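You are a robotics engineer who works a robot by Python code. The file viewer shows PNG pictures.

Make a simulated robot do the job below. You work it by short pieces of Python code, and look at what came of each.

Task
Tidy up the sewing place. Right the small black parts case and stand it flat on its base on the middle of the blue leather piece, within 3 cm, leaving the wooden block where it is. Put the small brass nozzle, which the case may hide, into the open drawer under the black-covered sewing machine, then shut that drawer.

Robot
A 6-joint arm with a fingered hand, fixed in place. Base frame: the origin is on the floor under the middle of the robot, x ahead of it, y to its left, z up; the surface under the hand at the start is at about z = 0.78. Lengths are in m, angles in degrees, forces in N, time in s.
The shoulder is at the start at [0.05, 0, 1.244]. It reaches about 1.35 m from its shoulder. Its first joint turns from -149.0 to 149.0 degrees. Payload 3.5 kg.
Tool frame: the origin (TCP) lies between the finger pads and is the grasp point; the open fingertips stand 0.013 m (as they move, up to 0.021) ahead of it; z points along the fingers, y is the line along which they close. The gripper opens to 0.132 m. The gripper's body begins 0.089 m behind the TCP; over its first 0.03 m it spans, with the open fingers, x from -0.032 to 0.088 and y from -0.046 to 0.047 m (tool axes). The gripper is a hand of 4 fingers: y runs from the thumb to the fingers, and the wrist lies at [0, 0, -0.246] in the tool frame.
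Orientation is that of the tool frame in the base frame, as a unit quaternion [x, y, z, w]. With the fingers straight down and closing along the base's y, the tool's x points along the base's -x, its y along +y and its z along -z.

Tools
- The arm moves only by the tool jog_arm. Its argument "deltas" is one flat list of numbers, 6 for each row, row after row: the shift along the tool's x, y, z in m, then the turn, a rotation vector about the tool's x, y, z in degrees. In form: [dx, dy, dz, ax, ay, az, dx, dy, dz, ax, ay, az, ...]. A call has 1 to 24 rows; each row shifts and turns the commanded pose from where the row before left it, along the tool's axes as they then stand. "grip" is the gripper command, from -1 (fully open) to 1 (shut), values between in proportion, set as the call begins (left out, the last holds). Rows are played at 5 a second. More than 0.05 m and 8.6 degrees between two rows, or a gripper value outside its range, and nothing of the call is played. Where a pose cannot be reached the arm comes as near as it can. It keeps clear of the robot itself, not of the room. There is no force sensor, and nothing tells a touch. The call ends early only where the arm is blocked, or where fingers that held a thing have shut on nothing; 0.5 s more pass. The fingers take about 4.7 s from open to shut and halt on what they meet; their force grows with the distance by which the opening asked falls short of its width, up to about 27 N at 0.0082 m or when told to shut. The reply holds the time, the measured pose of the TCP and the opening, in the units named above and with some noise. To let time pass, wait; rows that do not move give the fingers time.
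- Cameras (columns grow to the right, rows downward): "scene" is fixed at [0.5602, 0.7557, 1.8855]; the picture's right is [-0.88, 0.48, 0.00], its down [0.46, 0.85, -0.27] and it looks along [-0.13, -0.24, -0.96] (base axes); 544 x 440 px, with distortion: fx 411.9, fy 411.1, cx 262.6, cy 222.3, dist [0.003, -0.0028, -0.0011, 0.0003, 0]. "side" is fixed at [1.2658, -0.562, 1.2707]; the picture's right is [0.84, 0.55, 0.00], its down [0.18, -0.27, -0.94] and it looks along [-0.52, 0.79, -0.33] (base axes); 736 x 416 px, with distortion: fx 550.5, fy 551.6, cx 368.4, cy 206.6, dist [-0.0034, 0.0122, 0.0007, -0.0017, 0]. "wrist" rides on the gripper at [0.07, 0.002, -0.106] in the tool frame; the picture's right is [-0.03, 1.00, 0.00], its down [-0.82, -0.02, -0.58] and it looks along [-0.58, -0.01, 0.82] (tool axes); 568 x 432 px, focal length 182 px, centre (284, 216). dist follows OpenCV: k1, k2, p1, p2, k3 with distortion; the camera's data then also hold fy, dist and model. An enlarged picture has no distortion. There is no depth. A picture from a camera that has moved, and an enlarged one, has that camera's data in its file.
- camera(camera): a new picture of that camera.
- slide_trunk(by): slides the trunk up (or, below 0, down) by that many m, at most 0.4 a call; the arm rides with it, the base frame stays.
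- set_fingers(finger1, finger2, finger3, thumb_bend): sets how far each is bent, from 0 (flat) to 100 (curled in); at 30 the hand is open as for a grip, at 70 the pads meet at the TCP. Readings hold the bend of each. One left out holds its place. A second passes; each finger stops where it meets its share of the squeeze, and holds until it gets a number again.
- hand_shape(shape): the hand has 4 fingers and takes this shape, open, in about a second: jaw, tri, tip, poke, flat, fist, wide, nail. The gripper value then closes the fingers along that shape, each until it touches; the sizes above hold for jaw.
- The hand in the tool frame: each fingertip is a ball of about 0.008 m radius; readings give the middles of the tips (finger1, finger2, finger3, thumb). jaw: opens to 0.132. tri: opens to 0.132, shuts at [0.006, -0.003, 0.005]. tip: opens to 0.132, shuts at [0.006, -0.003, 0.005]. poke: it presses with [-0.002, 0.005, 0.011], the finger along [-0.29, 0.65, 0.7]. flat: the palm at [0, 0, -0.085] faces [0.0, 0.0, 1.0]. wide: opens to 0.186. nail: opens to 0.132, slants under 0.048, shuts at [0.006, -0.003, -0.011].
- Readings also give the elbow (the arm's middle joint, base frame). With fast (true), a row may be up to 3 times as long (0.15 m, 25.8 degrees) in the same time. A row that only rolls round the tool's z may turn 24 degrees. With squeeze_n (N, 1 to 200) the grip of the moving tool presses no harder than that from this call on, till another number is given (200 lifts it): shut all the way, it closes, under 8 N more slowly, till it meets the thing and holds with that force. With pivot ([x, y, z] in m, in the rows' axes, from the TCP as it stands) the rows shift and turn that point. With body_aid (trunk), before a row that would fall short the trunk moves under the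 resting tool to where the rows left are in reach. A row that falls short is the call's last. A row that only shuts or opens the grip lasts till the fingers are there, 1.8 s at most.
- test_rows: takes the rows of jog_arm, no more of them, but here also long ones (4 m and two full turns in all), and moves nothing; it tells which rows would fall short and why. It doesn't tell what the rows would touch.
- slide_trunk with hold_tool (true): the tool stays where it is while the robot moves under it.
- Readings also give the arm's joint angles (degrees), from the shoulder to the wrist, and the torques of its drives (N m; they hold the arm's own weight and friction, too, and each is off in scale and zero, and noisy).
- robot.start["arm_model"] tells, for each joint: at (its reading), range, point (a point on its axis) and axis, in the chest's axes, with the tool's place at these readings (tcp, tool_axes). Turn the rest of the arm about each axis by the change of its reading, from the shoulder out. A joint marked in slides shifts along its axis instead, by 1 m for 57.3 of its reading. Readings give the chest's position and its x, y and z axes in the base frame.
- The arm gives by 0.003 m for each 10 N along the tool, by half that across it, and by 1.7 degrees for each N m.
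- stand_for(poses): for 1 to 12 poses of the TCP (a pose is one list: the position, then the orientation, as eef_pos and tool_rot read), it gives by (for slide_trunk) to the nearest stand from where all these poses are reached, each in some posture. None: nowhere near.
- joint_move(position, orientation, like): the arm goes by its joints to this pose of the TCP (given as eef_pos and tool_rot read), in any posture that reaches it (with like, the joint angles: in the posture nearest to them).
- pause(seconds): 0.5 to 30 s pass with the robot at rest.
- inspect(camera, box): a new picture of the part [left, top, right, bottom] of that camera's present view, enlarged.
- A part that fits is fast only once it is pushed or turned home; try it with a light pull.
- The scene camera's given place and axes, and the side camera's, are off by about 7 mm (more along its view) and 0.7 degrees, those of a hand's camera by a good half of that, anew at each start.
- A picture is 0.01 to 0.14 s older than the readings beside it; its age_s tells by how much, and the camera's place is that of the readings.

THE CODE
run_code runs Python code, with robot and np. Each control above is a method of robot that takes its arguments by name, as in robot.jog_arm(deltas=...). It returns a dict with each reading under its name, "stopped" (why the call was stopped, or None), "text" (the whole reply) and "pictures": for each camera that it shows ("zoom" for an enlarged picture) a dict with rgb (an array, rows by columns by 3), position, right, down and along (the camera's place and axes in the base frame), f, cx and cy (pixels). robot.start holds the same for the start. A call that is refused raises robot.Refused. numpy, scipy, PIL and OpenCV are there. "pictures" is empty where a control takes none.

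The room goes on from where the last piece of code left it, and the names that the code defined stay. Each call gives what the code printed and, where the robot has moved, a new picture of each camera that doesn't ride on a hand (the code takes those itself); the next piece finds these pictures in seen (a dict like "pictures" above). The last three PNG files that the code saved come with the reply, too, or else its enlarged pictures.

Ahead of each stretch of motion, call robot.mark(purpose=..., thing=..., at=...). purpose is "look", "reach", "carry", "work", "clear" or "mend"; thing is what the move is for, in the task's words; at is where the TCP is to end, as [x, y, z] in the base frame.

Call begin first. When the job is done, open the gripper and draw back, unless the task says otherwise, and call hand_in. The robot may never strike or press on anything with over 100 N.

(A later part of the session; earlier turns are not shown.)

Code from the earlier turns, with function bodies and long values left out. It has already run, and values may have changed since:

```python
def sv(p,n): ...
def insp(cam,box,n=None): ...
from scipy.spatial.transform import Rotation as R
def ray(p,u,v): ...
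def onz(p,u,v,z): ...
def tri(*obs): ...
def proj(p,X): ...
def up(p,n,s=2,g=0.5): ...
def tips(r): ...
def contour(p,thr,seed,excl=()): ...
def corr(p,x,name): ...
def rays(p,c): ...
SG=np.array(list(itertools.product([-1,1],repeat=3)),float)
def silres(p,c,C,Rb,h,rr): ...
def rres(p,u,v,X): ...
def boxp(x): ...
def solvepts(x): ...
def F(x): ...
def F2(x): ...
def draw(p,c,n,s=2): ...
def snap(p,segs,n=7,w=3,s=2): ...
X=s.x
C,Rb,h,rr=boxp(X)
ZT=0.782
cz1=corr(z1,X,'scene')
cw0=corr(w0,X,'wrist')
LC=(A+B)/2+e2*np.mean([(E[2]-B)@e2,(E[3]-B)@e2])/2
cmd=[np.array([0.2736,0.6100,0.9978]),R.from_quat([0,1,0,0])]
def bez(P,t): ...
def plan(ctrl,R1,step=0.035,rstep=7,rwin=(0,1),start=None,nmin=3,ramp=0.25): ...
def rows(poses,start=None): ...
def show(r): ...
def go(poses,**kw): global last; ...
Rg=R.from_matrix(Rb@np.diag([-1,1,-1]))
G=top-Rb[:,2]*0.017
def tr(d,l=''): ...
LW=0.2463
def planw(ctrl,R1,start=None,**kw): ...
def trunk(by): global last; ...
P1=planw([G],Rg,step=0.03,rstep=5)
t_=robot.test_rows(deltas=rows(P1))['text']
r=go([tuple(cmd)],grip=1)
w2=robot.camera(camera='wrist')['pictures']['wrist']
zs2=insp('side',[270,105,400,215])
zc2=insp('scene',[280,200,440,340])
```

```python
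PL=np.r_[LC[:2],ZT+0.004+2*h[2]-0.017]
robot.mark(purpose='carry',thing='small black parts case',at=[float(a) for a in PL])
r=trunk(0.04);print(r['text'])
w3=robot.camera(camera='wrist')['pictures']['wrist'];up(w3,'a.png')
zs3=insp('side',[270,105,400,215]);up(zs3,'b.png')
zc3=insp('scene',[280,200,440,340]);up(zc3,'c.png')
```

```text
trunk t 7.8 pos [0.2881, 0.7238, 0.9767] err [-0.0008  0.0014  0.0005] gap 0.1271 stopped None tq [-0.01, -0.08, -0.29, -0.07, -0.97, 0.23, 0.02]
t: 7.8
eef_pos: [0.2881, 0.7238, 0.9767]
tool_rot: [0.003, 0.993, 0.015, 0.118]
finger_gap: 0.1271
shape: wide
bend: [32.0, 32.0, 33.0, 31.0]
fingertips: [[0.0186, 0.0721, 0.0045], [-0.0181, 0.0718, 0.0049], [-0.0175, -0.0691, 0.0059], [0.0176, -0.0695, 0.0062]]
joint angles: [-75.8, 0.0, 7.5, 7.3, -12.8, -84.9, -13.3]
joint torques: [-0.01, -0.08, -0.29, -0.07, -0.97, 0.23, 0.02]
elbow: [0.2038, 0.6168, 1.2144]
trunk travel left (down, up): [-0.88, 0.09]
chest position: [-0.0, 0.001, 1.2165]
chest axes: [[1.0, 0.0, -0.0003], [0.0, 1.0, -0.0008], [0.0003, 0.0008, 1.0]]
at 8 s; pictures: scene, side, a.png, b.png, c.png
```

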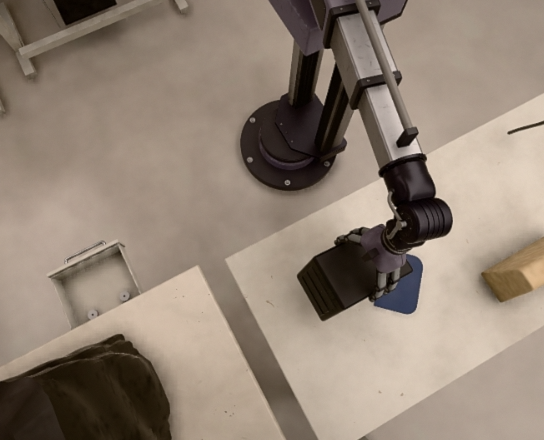

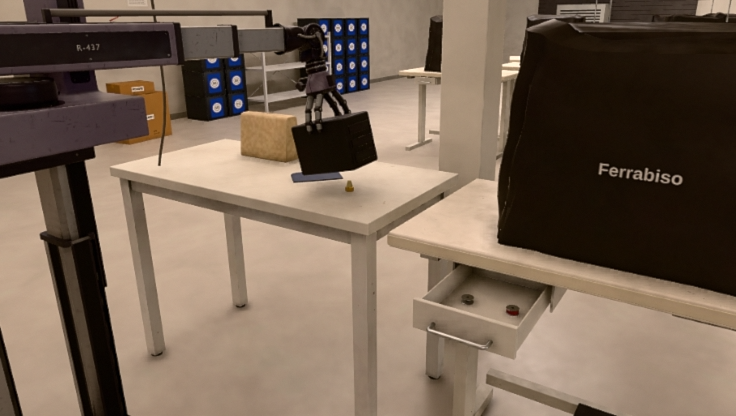

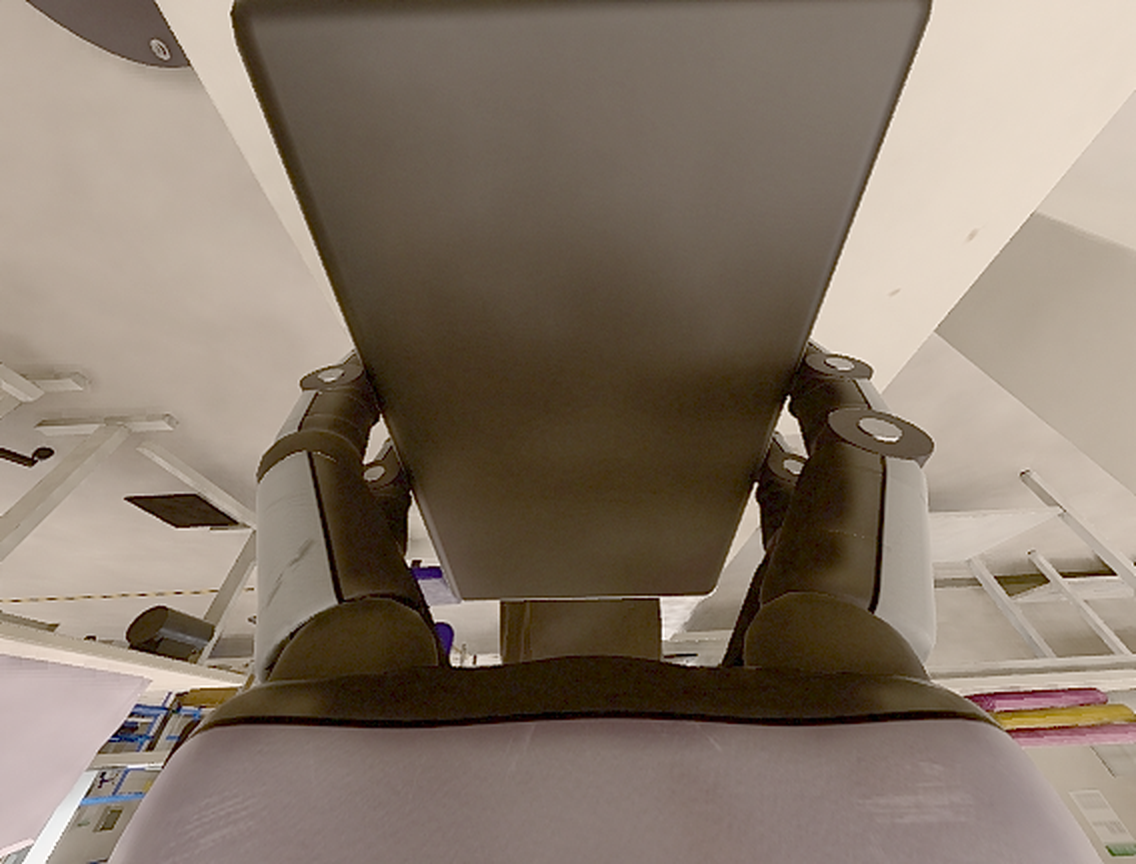

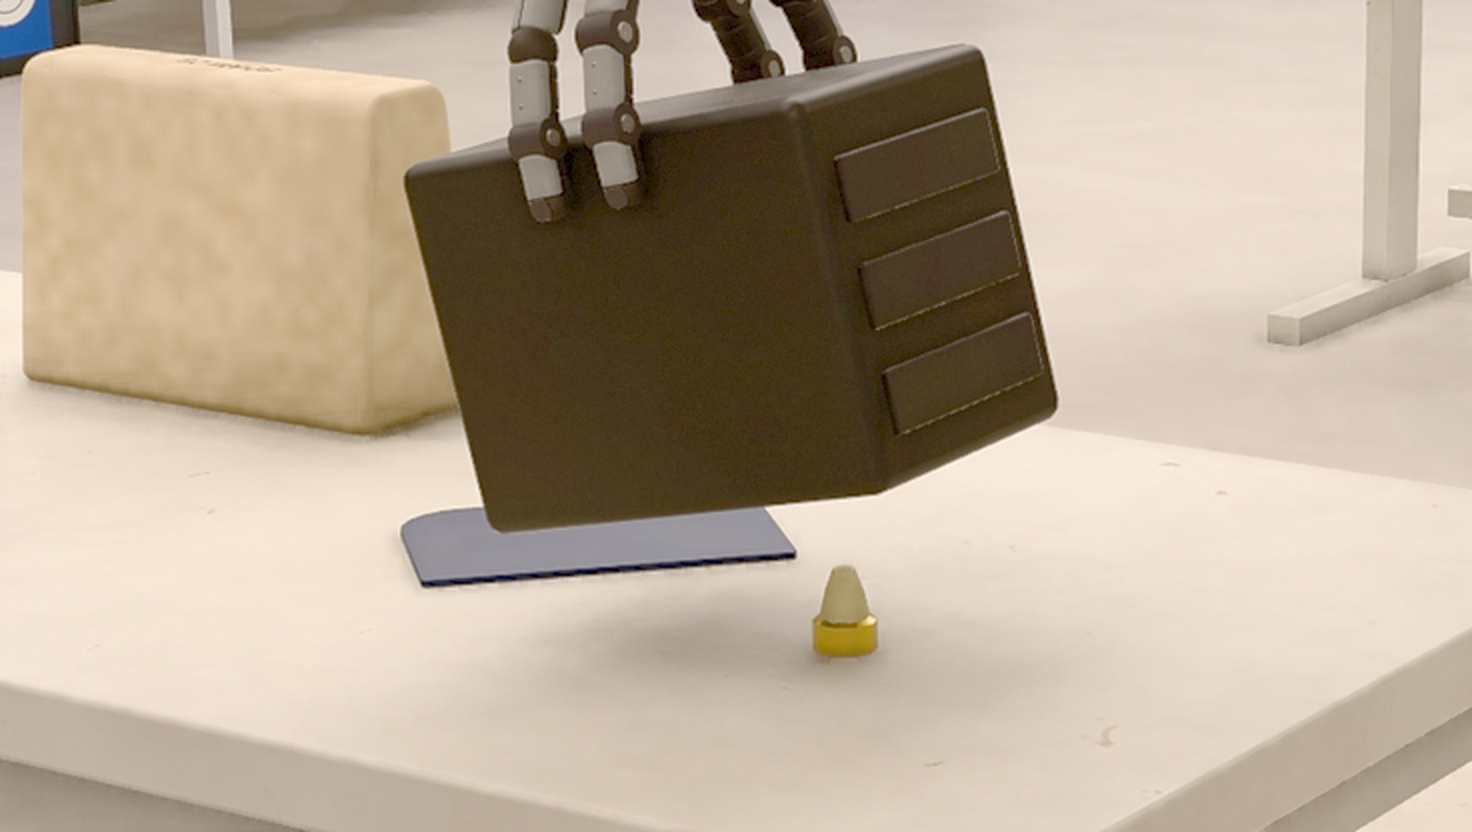

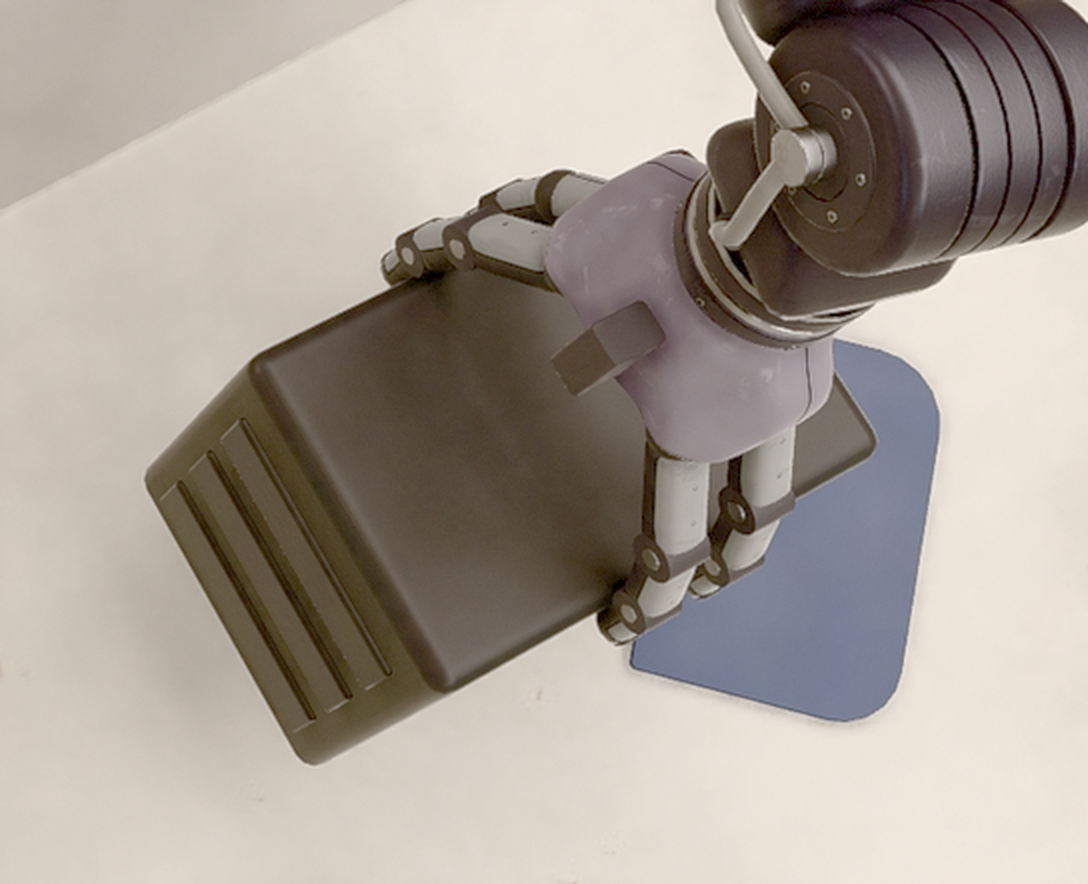

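```python
cs=corr(zs3,X,'side')
print(tri((cs,211,291.5),(cw0,359,37.5)),tri((cs,397.5,276),(cz1,316.5,332)))
Rv=R.from_quat([0,1,0,0])
P2=planw([PL],Rv,step=0.022,rstep=3)
t_=robot.test_rows(deltas=rows(P2))['text'];print(len(P2),t_)
if t_.startswith('every'):
    r=go(P2);print(r['text'])
    Rt=R.from_quat(r['tool_rot']);Cn=np.array(r['eef_pos'])+Rt.apply([0,0.001,h[2]-0.017]);V=Cn+Rt.apply(SG*h);print(V)
    w4=robot.camera(camera='wrist')['pictures']['wrist'];up(w4,'a.png')
    zs4=insp('side',[250,105,380,215]);draw(zs4,proj(corr(zs4,X,'side'),V),'b.png')
    zc4=insp('scene',[310,210,470,350]);draw(zc4,proj(corr(zc4,X,'scene'),V),'c.png')
```

```text
(array([0.1546, 0.7059, 0.7837]), array([0.0015, 0.0015])) (array([0.2605, 0.8212, 0.7847]), array([0.0003, 0.0003]))
9 every row is in reach
fingertips at the last pose, as now bent (base frame): [[0.149, 0.872, 0.964], [0.185, 0.872, 0.964], [0.185, 0.731, 0.962], [0.149, 0.73, 0.963]]
t 10.0 pos [0.1678, 0.8015, 0.9705] err [-0.0001  0.0011  0.0016] rot err [-0.     -0.2292 -0.1146] gap 0.1271 stopped None
t: 10.0
eef_pos: [0.1678, 0.8015, 0.9705]
tool_rot: [0.001, 1.0, 0.0, 0.002]
finger_gap: 0.1271
shape: wide
bend: [32.0, 32.0, 33.0, 31.0]
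fingertips: [[0.0186, 0.0721, 0.0045], [-0.0181, 0.0718, 0.0049], [-0.0175, -0.0691, 0.0059], [0.0176, -0.0695, 0.0062]]
joint angles: [-81.8, 0.0, 9.5, 9.3, -0.3, -89.8, -8.2]
joint torques: [-0.08, -0.09, -0.64, -0.52, 0.06, 0.05, 0.02]
elbow: [0.1506, 0.6983, 1.2191]
joints allow a turn about the tool's z of: [0.0, 0.0]
trunk travel left (down, up): [-0.88, 0.09]
chest position: [-0.0002, 0.0008, 1.2164]
chest axes: [[1.0, 0.0, -0.0001], [0.0, 1.0, -0.0007], [0.0001, 0.0007, 1.0]]
[[0.2661 0.7378 0.9879]
 [0.2667 0.7378 0.8382]
 [0.2664 0.8668 0.9879]
 [0.267  0.8668 0.8382]
 [0.0691 0.7382 0.9871]
 [0.0697 0.7382 0.8374]
 [0.0694 0.8672 0.9871]
 [0.07   0.8672 0.8374]]
at 10 s; pictures: scene, side, a.png, b.png, c.png
```

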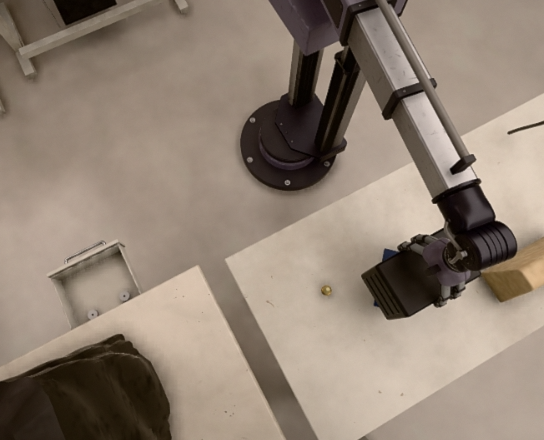

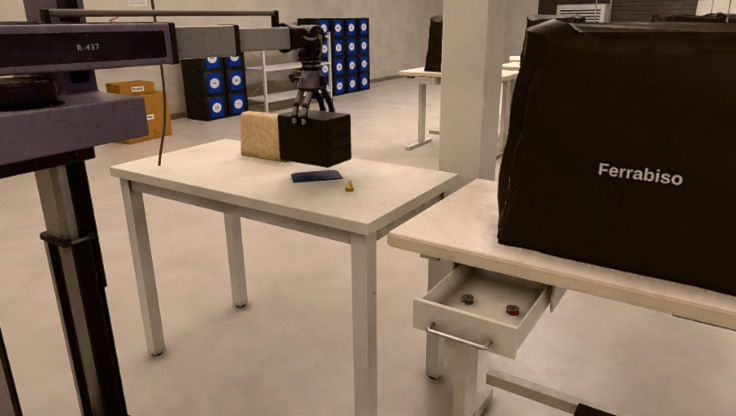

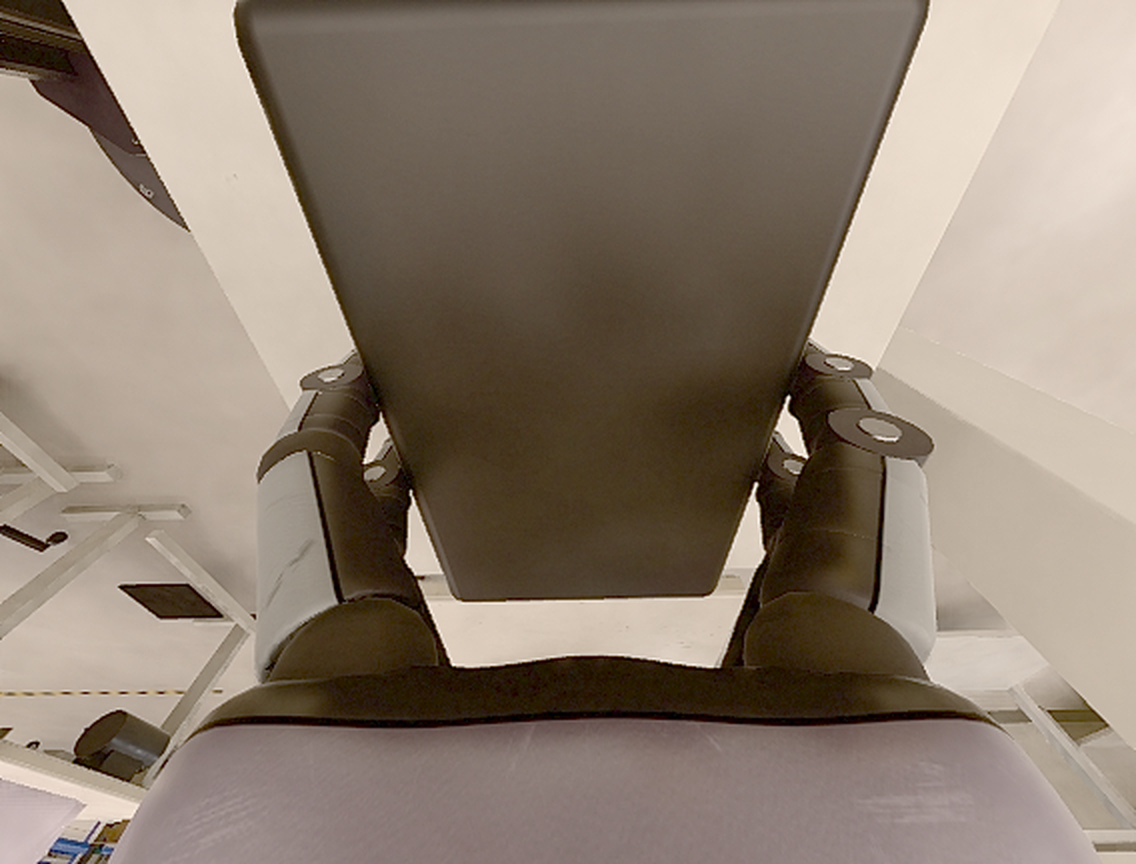

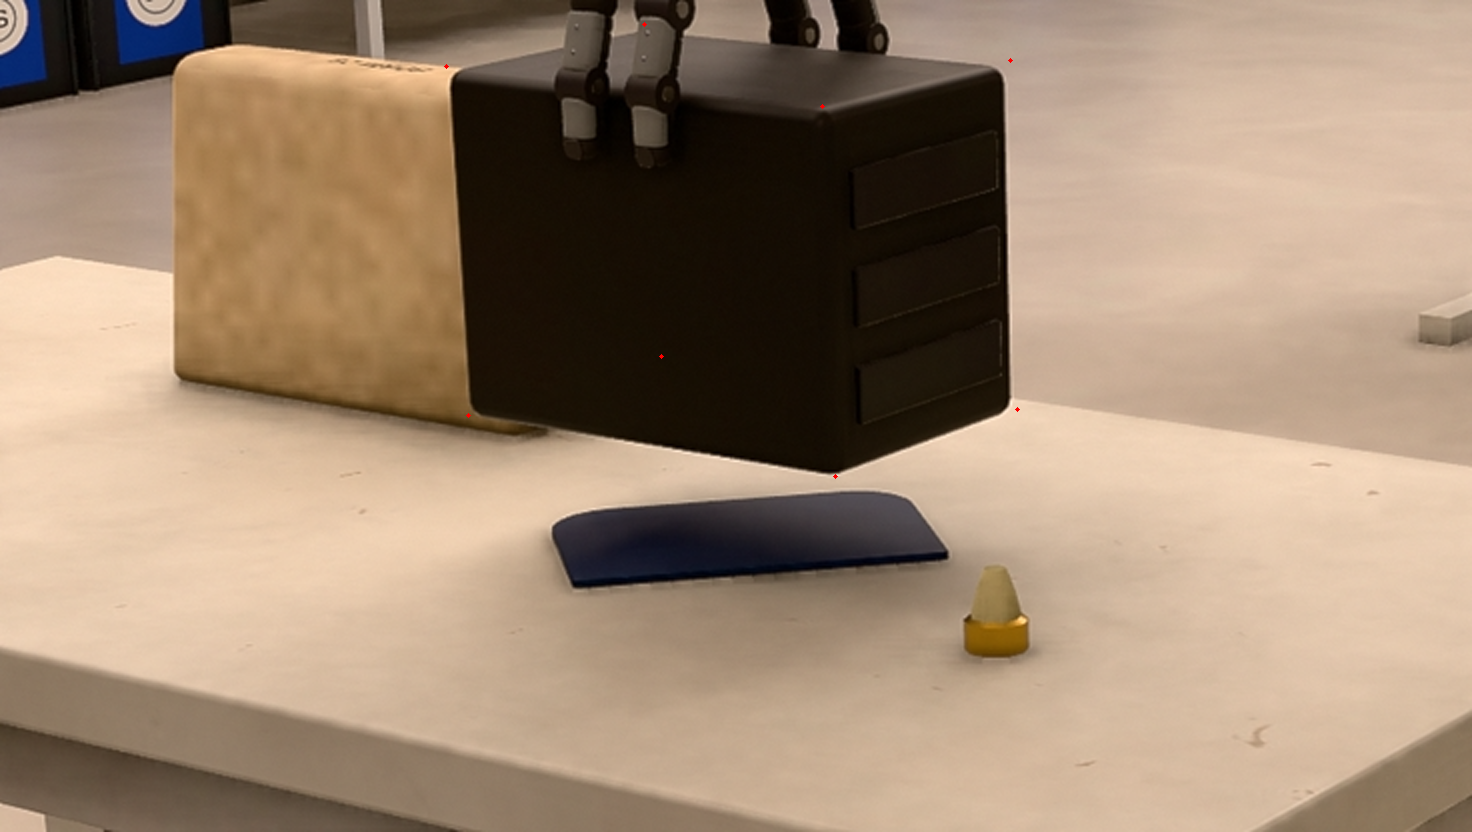

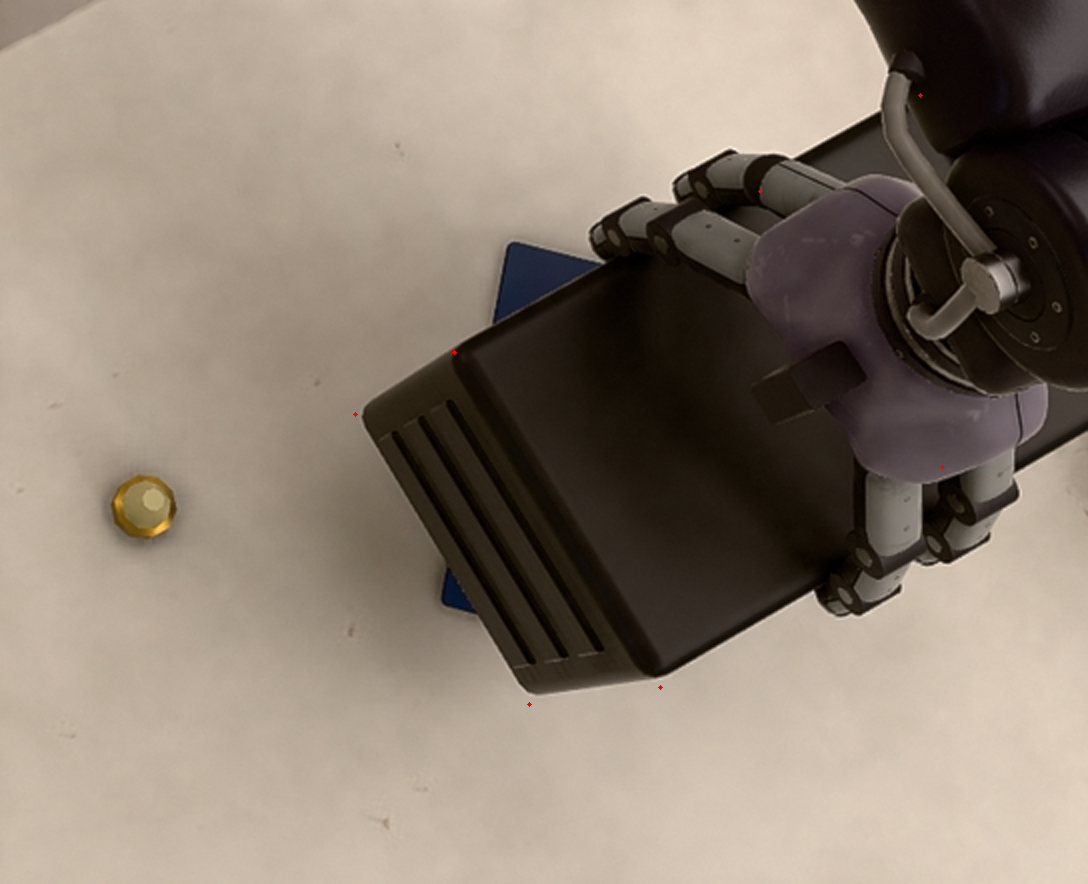

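```python
r=trunk(PL[2]-0.0006-cmd[0][2]);print(r['text'])
zs5=insp('side',[270,150,370,206]);up(zs5,'a.png')
zn2=insp('side',[330,172,370,198]);up(zn2,'b.png',g=0.8)
zn3=insp('scene',[306,274,346,306]);up(zn3,'c.png',g=0.8)
```

```text
trunk t 11.2 pos [0.1668, 0.8017, 0.9196] err [-0.0011  0.0013  0.0015] gap 0.1271 stopped None tq [0.02, -0.08, -0.23, 0.0, -0.03, 0.11, 0.03]
t: 11.2
eef_pos: [0.1668, 0.8017, 0.9196]
tool_rot: [0.001, 1.0, 0.001, 0.002]
finger_gap: 0.1271
shape: wide
bend: [32.0, 32.0, 33.0, 31.0]
fingertips: [[0.0186, 0.0721, 0.0045], [-0.0181, 0.0718, 0.0049], [-0.0175, -0.0691, 0.0059], [0.0176, -0.0695, 0.0062]]
joint angles: [-81.8, 0.0, 9.5, 9.3, -0.2, -89.8, -8.2]
joint torques: [0.02, -0.08, -0.23, 0.0, -0.03, 0.11, 0.03]
elbow: [0.1514, 0.7019, 1.1649]
trunk travel left (down, up): [-0.829, 0.141]
chest position: [0.0007, 0.0018, 1.1663]
chest axes: [[1.0, 0.0, -0.0001], [0.0, 1.0, -0.0007], [0.0001, 0.0007, 1.0]]
at 11 s; pictures: scene, side, a.png, b.png, c.png
```

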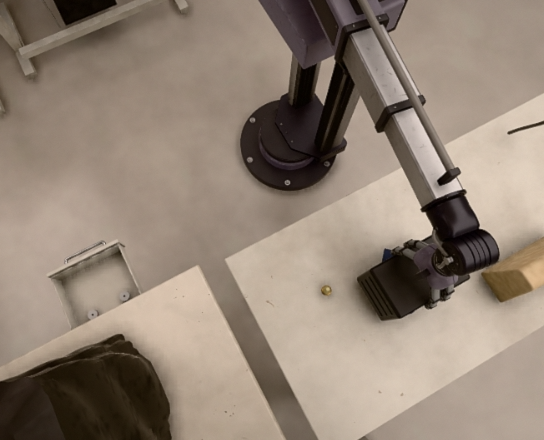

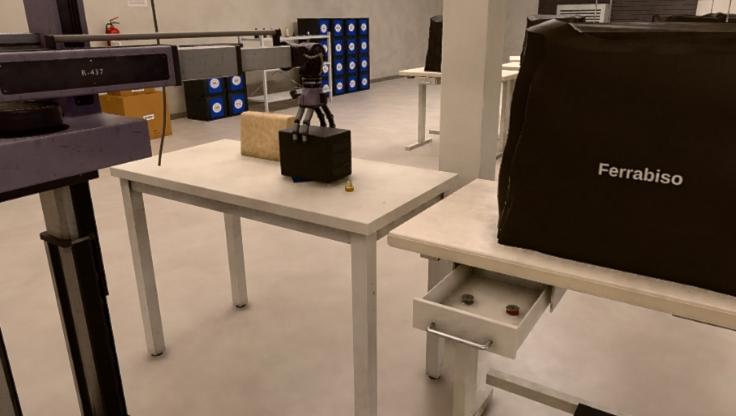

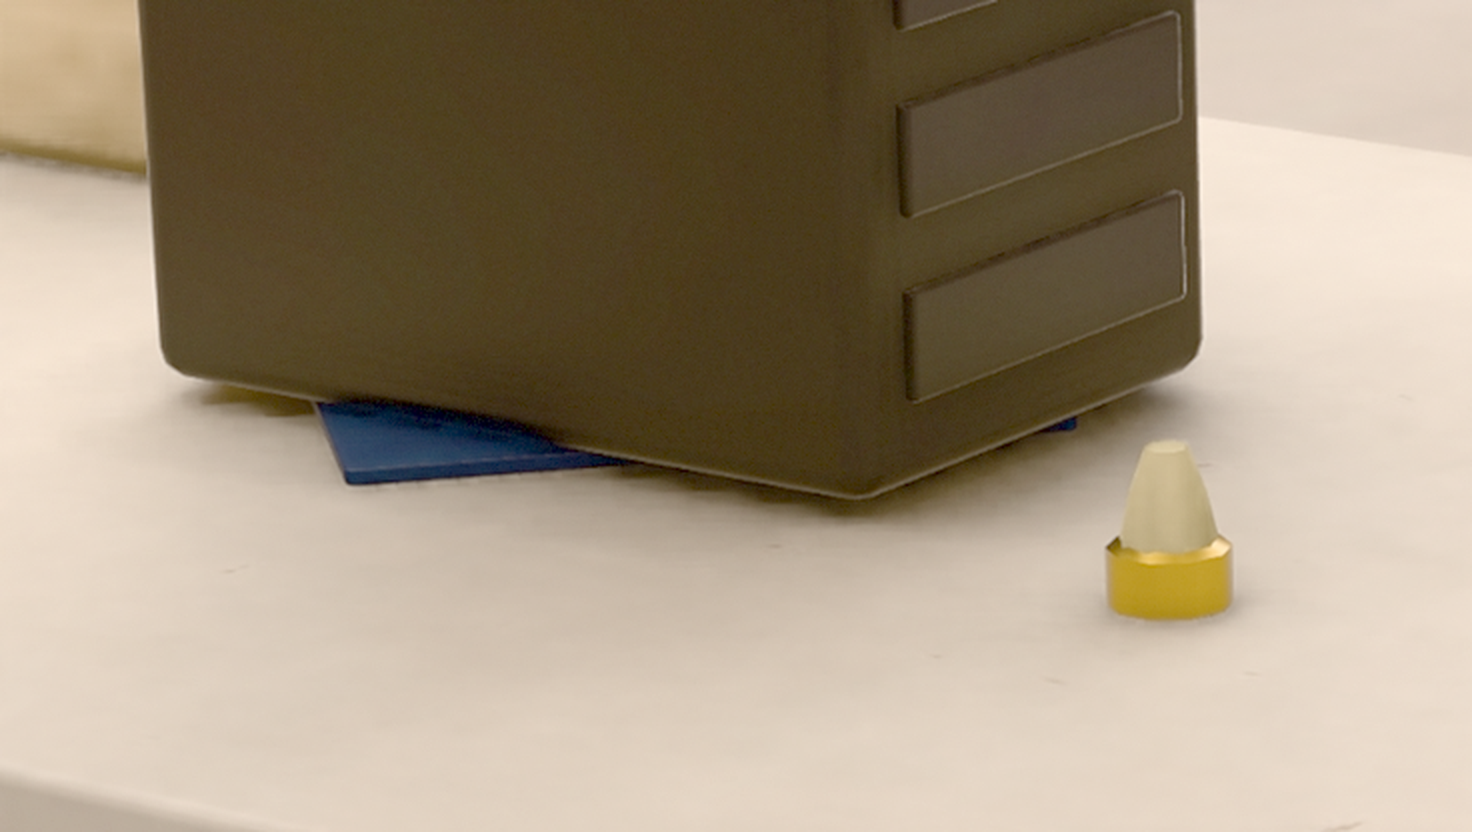

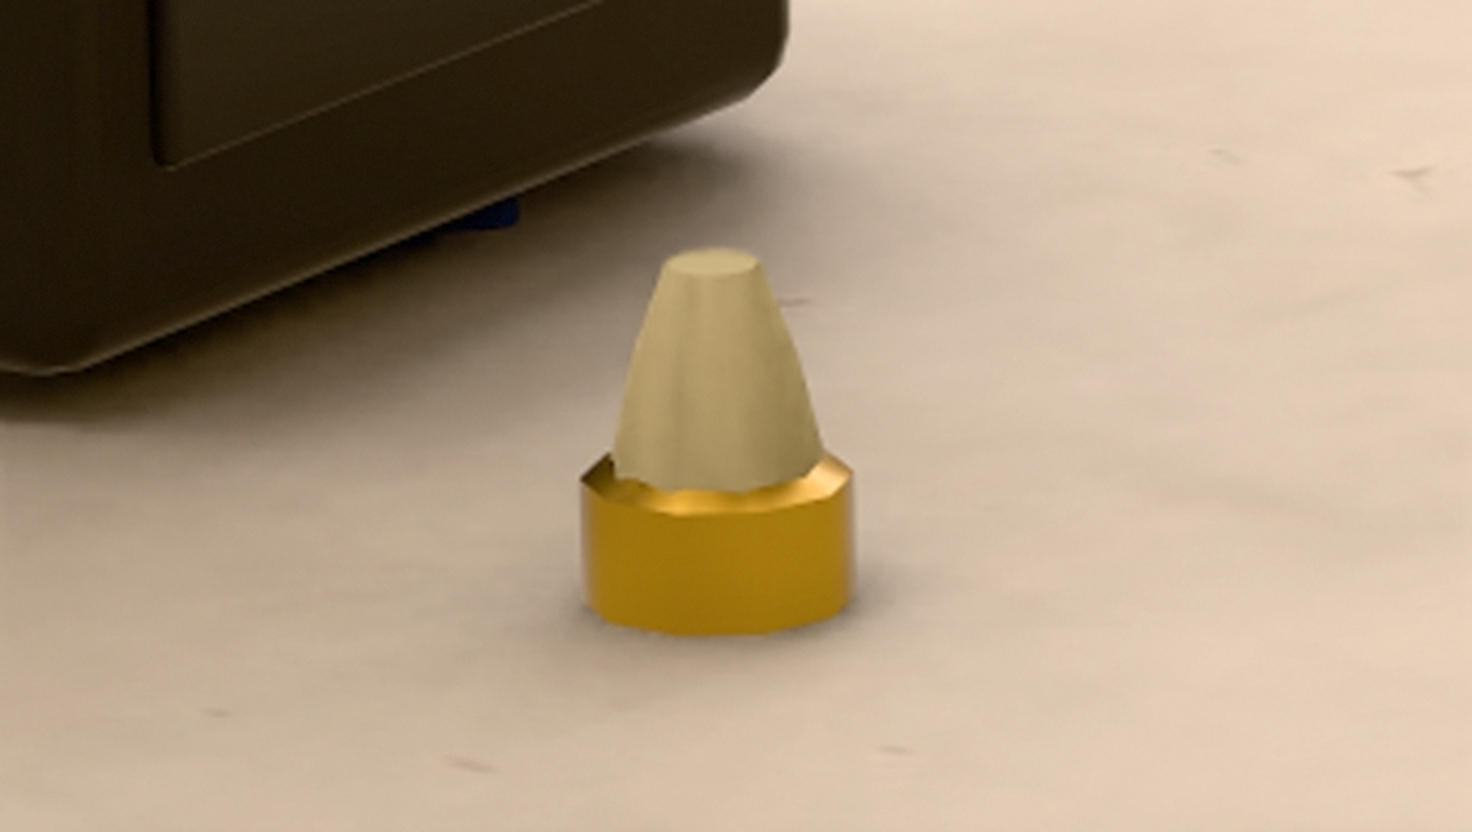

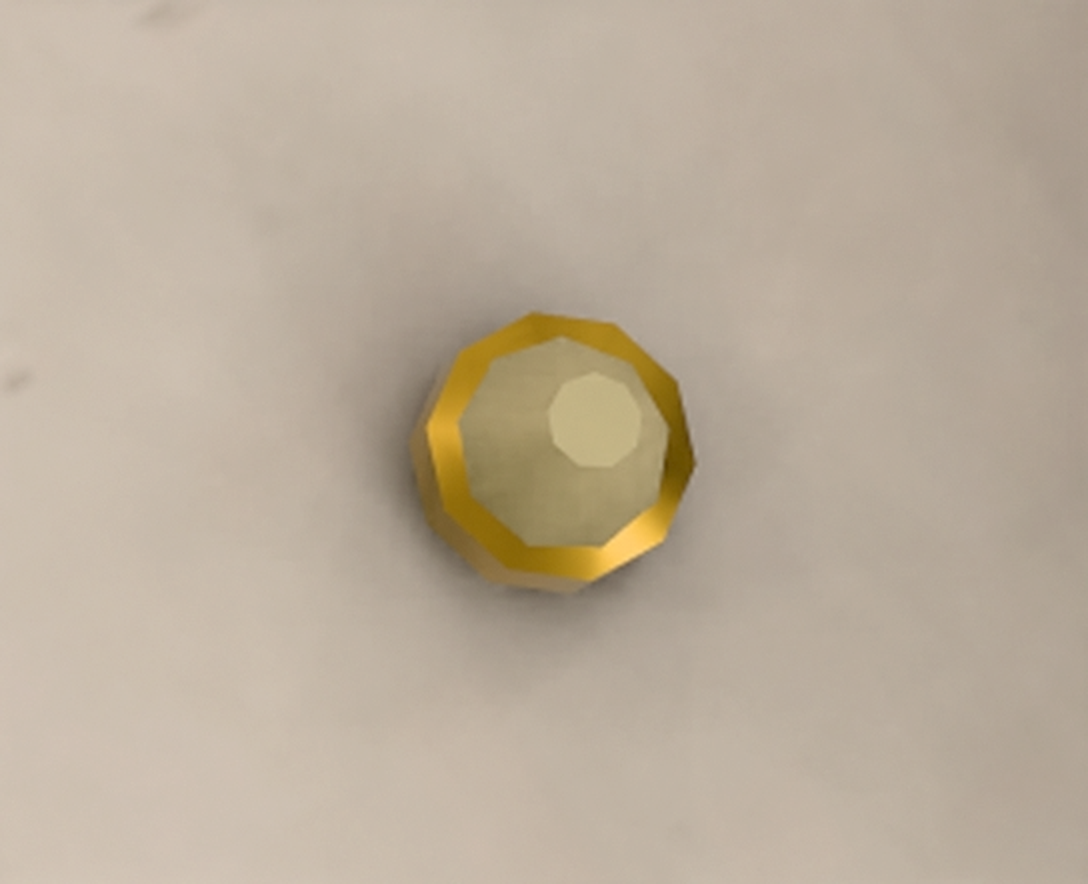

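```python
cn2=corr(zn2,X,'side');cn3=corr(zn3,X,'scene')
Ntop,e_=tri((cn2,712/2,262/2),(cn3,595/2,420/2));Ncol,e2_=tri((cn2,718/2,478/2),(cn3,561/2,446/2));print(Ntop,e_,Ncol,e2_)
print('dia',np.linalg.norm(onz(cn3,694/2,464/2,Ncol[2])-onz(cn3,427/2,429/2,Ncol[2])))
N=(Ntop+Ncol)/2
o,d=ray(cn2,719/2,597/2);print('base z',(o+d*((N-o)[:2]@d[:2])/(d[:2]@d[:2])))
def gv(g): return float(1-2*g/0.186)
robot.mark(purpose='clear',thing='small black parts case',at=[float(a) for a in cmd[0]+[0,0,0.055]])
r=go([tuple(cmd)],grip=gv(0.155));print(r['fingertips'])
if r['finger_gap']>0.145:
    trunk(0.055)
    Rn=R.from_euler('z',37,degrees=True)*Rv
    GN=np.r_[N[:2],ZT+0.02]-Rn.apply([0.018,0,0])
    P3=planw([GN],Rn,step=0.024,rstep=6)
    t_=robot.test_rows(deltas=rows(P3))['text'];print(len(P3),t_)
    if t_.startswith('every'):
        robot.mark(purpose='reach',thing='small brass nozzle',at=[float(a) for a in GN])
        r=go(P3,grip=gv(0.042));print(r['text'])
```

```text
[0.3514 0.7284 0.8144] [0.0002 0.0002] [0.3515 0.7285 0.7932] [0.0002 0.0002]
dia 0.02581403803754437
base z [0.3516 0.7285 0.7813]
t 12.7 pos [0.1668, 0.7997, 0.9168] err [-0.0011 -0.0007 -0.0013] rot err [ 0.1146 -0.2292 -0.1146] gap 0.1547 stopped None
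[[0.0181, 0.0859, -0.0022], [-0.0173, 0.0855, -0.0014], [-0.0184, -0.0847, -0.0022], [0.019, -0.0846, -0.002]]
trunk t 14.0 pos [0.1667, 0.7992, 0.9735] err [-0.0012 -0.0012  0.0004] gap 0.1547 stopped None tq [-0.24, -0.05, -0.04, 0.1, 0.02, -0.02, 0.03]
12 every row is in reach
fingertips at the last pose, as now bent (base frame): [[0.299, 0.797, 0.975], [0.327, 0.818, 0.975], [0.43, 0.682, 0.974], [0.401, 0.66, 0.974]]
t 16.9 pos [0.365, 0.7383, 0.9731] err [-0.0008 -0.0009 -0.    ] rot err [ 0.2174  0.0728 -0.0213] gap 0.0426 stopped None
t: 16.9
eef_pos: [0.365, 0.7383, 0.9731]
tool_rot: [-0.317, 0.948, 0.002, 0.0]
finger_gap: 0.0426
shape: wide
bend: [57.0, 57.0, 58.0, 57.0]
fingertips: [[0.0175, 0.0293, 0.0052], [-0.0179, 0.0289, 0.0049], [-0.0182, -0.0273, 0.0049], [0.0179, -0.029, 0.0041]]
joint angles: [-66.8, 0.0, 9.3, 9.1, 0.2, -89.8, -60.1]
joint torques: [-0.28, -0.05, -0.45, -0.32, -0.04, -0.02, 0.07]
elbow: [0.3272, 0.6472, 1.2163]
joints allow a turn about the tool's z of: [230.0, -110.0]
trunk travel left (down, up): [-0.884, 0.086]
chest position: [0.0006, 0.0003, 1.2192]
chest axes: [[1.0, 0.0, 0.0], [0.0, 1.0, 0.0], [0.0, 0.0, 1.0]]
at 17 s; pictures: scene, side
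```

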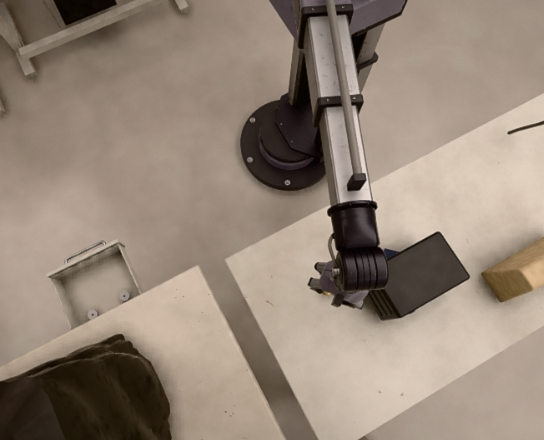

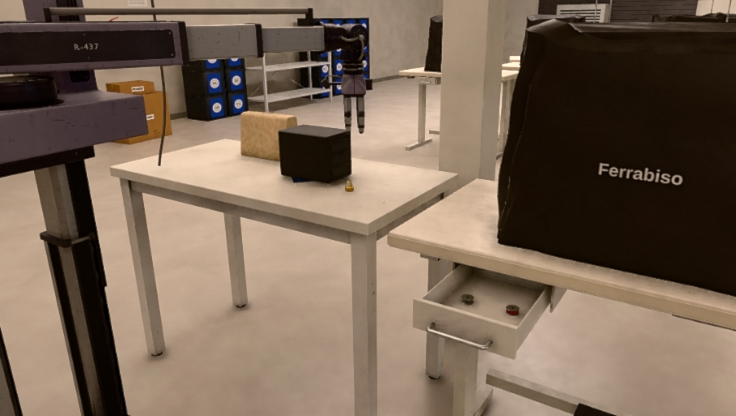

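```python
w5=robot.camera(camera='wrist')['pictures']['wrist'];cw5=corr(w5,X,'wrist')
uv=proj(cw5,Ntop);print(uv)
zw5=insp('wrist',[int(uv[0]-45),int(uv[1]-35),int(uv[0]+45),int(uv[1]+35)])
draw(zw5,proj(corr(zw5,X,'wrist'),np.array([Ntop,Ncol])),'a.png');print(proj(corr(zw5,X,'wrist'),np.array([Ntop,Ncol]))*2,zw5['f'])
zs6=insp('side',[315,90,395,140]);draw(zs6,proj(corr(zs6,X,'side'),tips(last)),'b.png');print(tips(last))
draw(w5,proj(cw5,tips(last)),'c.png')
```

```text
[284.9073 132.9517]
[[579.1986 443.7781]
 [577.218  407.6626]] 1124.4
[[0.3334 0.7512 0.968 ]
 [0.3619 0.7722 0.9683]
 [0.396  0.7275 0.9681]
 [0.3681 0.7044 0.9689]]
at 17 s; pictures: a.png, b.png, c.png
```

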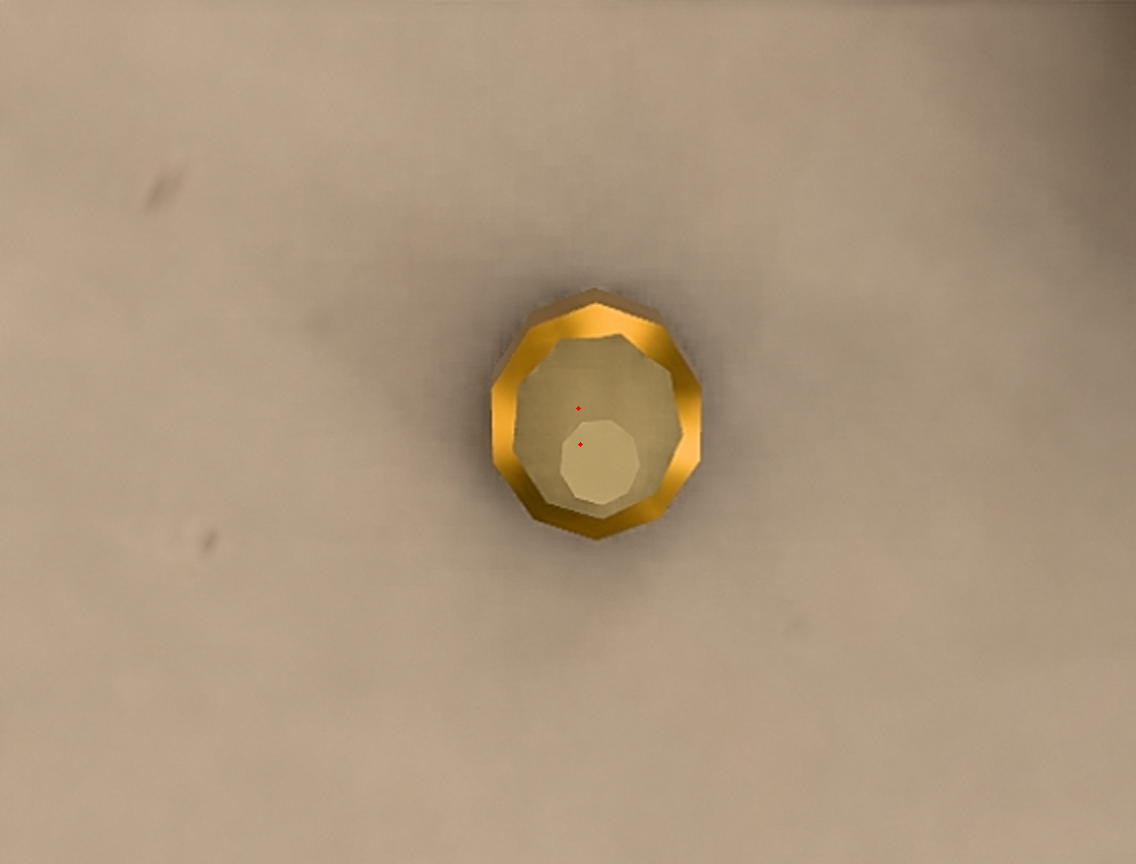

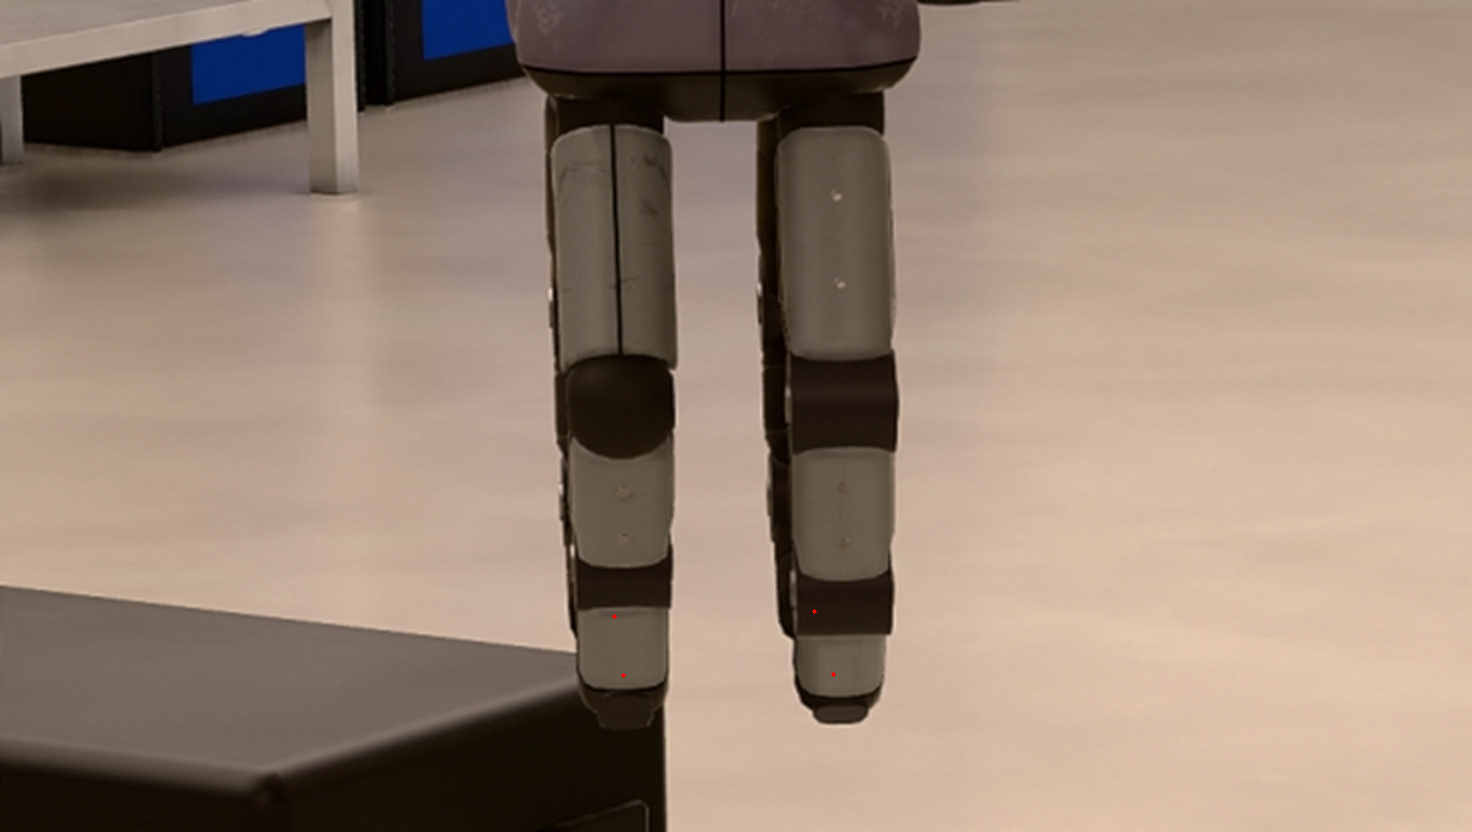

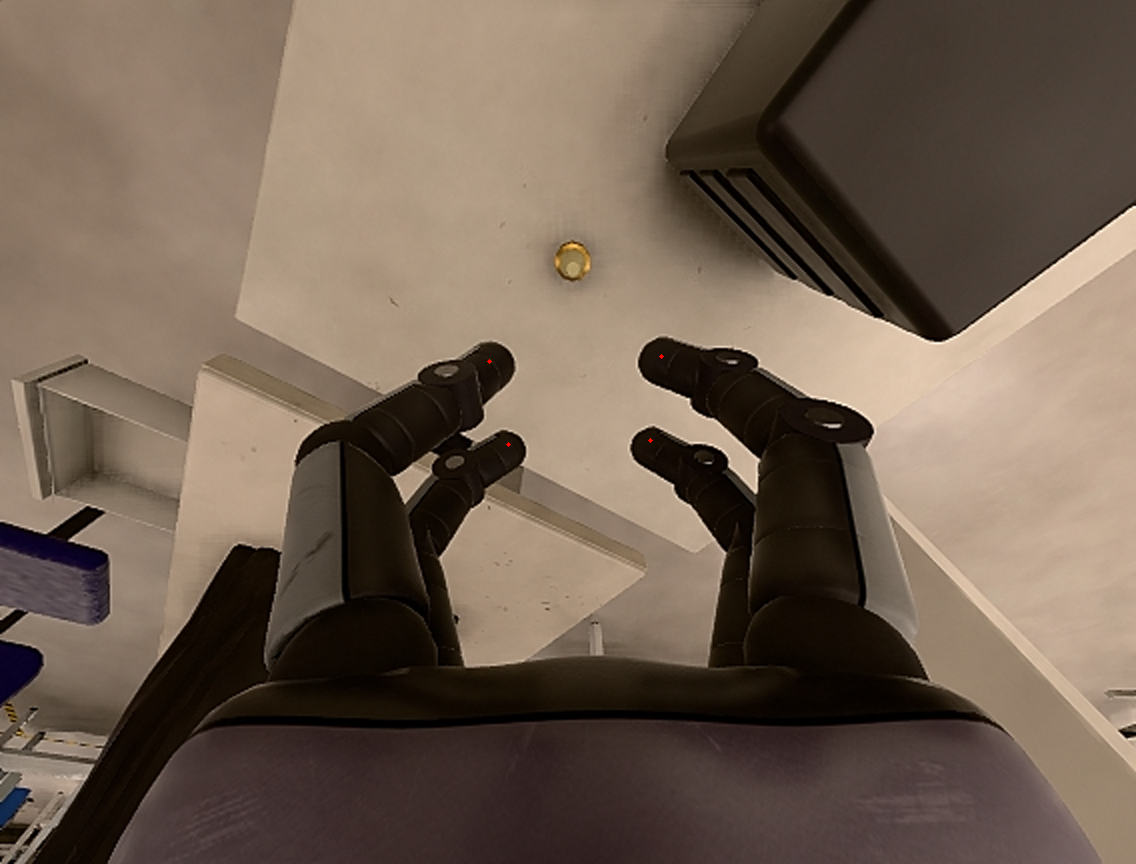

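```python
robot.mark(purpose='reach',thing='small brass nozzle',at=[float(cmd[0][0]),float(cmd[0][1]),0.7962])
r=trunk(0.7962-cmd[0][2]);print(tips(r))
zs7=insp('side',[325,168,380,199]);up(zs7,'a.png')
zw6=insp('wrist',[225,140,350,235]);up(zw6,'b.png')
print(proj(corr(zs7,X,'side'),tips(r))*2,proj(corr(zs7,X,'side'),Ncol)*2,zs7['f'])
print(proj(corr(zw6,X,'wrist'),tips(r))*2,proj(corr(zw6,X,'wrist'),np.array([Ntop,Ncol]))*2,zw6['f'])
```

```text
trunk t 19.2 pos [0.3642, 0.7389, 0.7957] err [-0.0016 -0.0003 -0.0005] gap 0.0426 stopped None tq [0.14, -0.06, -0.47, -0.1, 0.02, -0.03, 0.03]
[[0.3326 0.7518 0.7906]
 [0.3611 0.7728 0.791 ]
 [0.3951 0.728  0.7907]
 [0.3673 0.705  0.7914]]
[[634.3879 453.3036]
 [945.5065 443.1115]
 [975.2072 591.7076]
 [648.0668 598.7881]] [652.5121 508.4373] 7374.4
[[977.8229 346.0072]
 [922.9132 726.6027]
 [281.9396 744.5156]
 [201.7094 368.1176]] [[588.6428 526.0715]
 [579.1923 385.4706]] 827.9
at 19 s; pictures: scene, side, a.png, b.png
```

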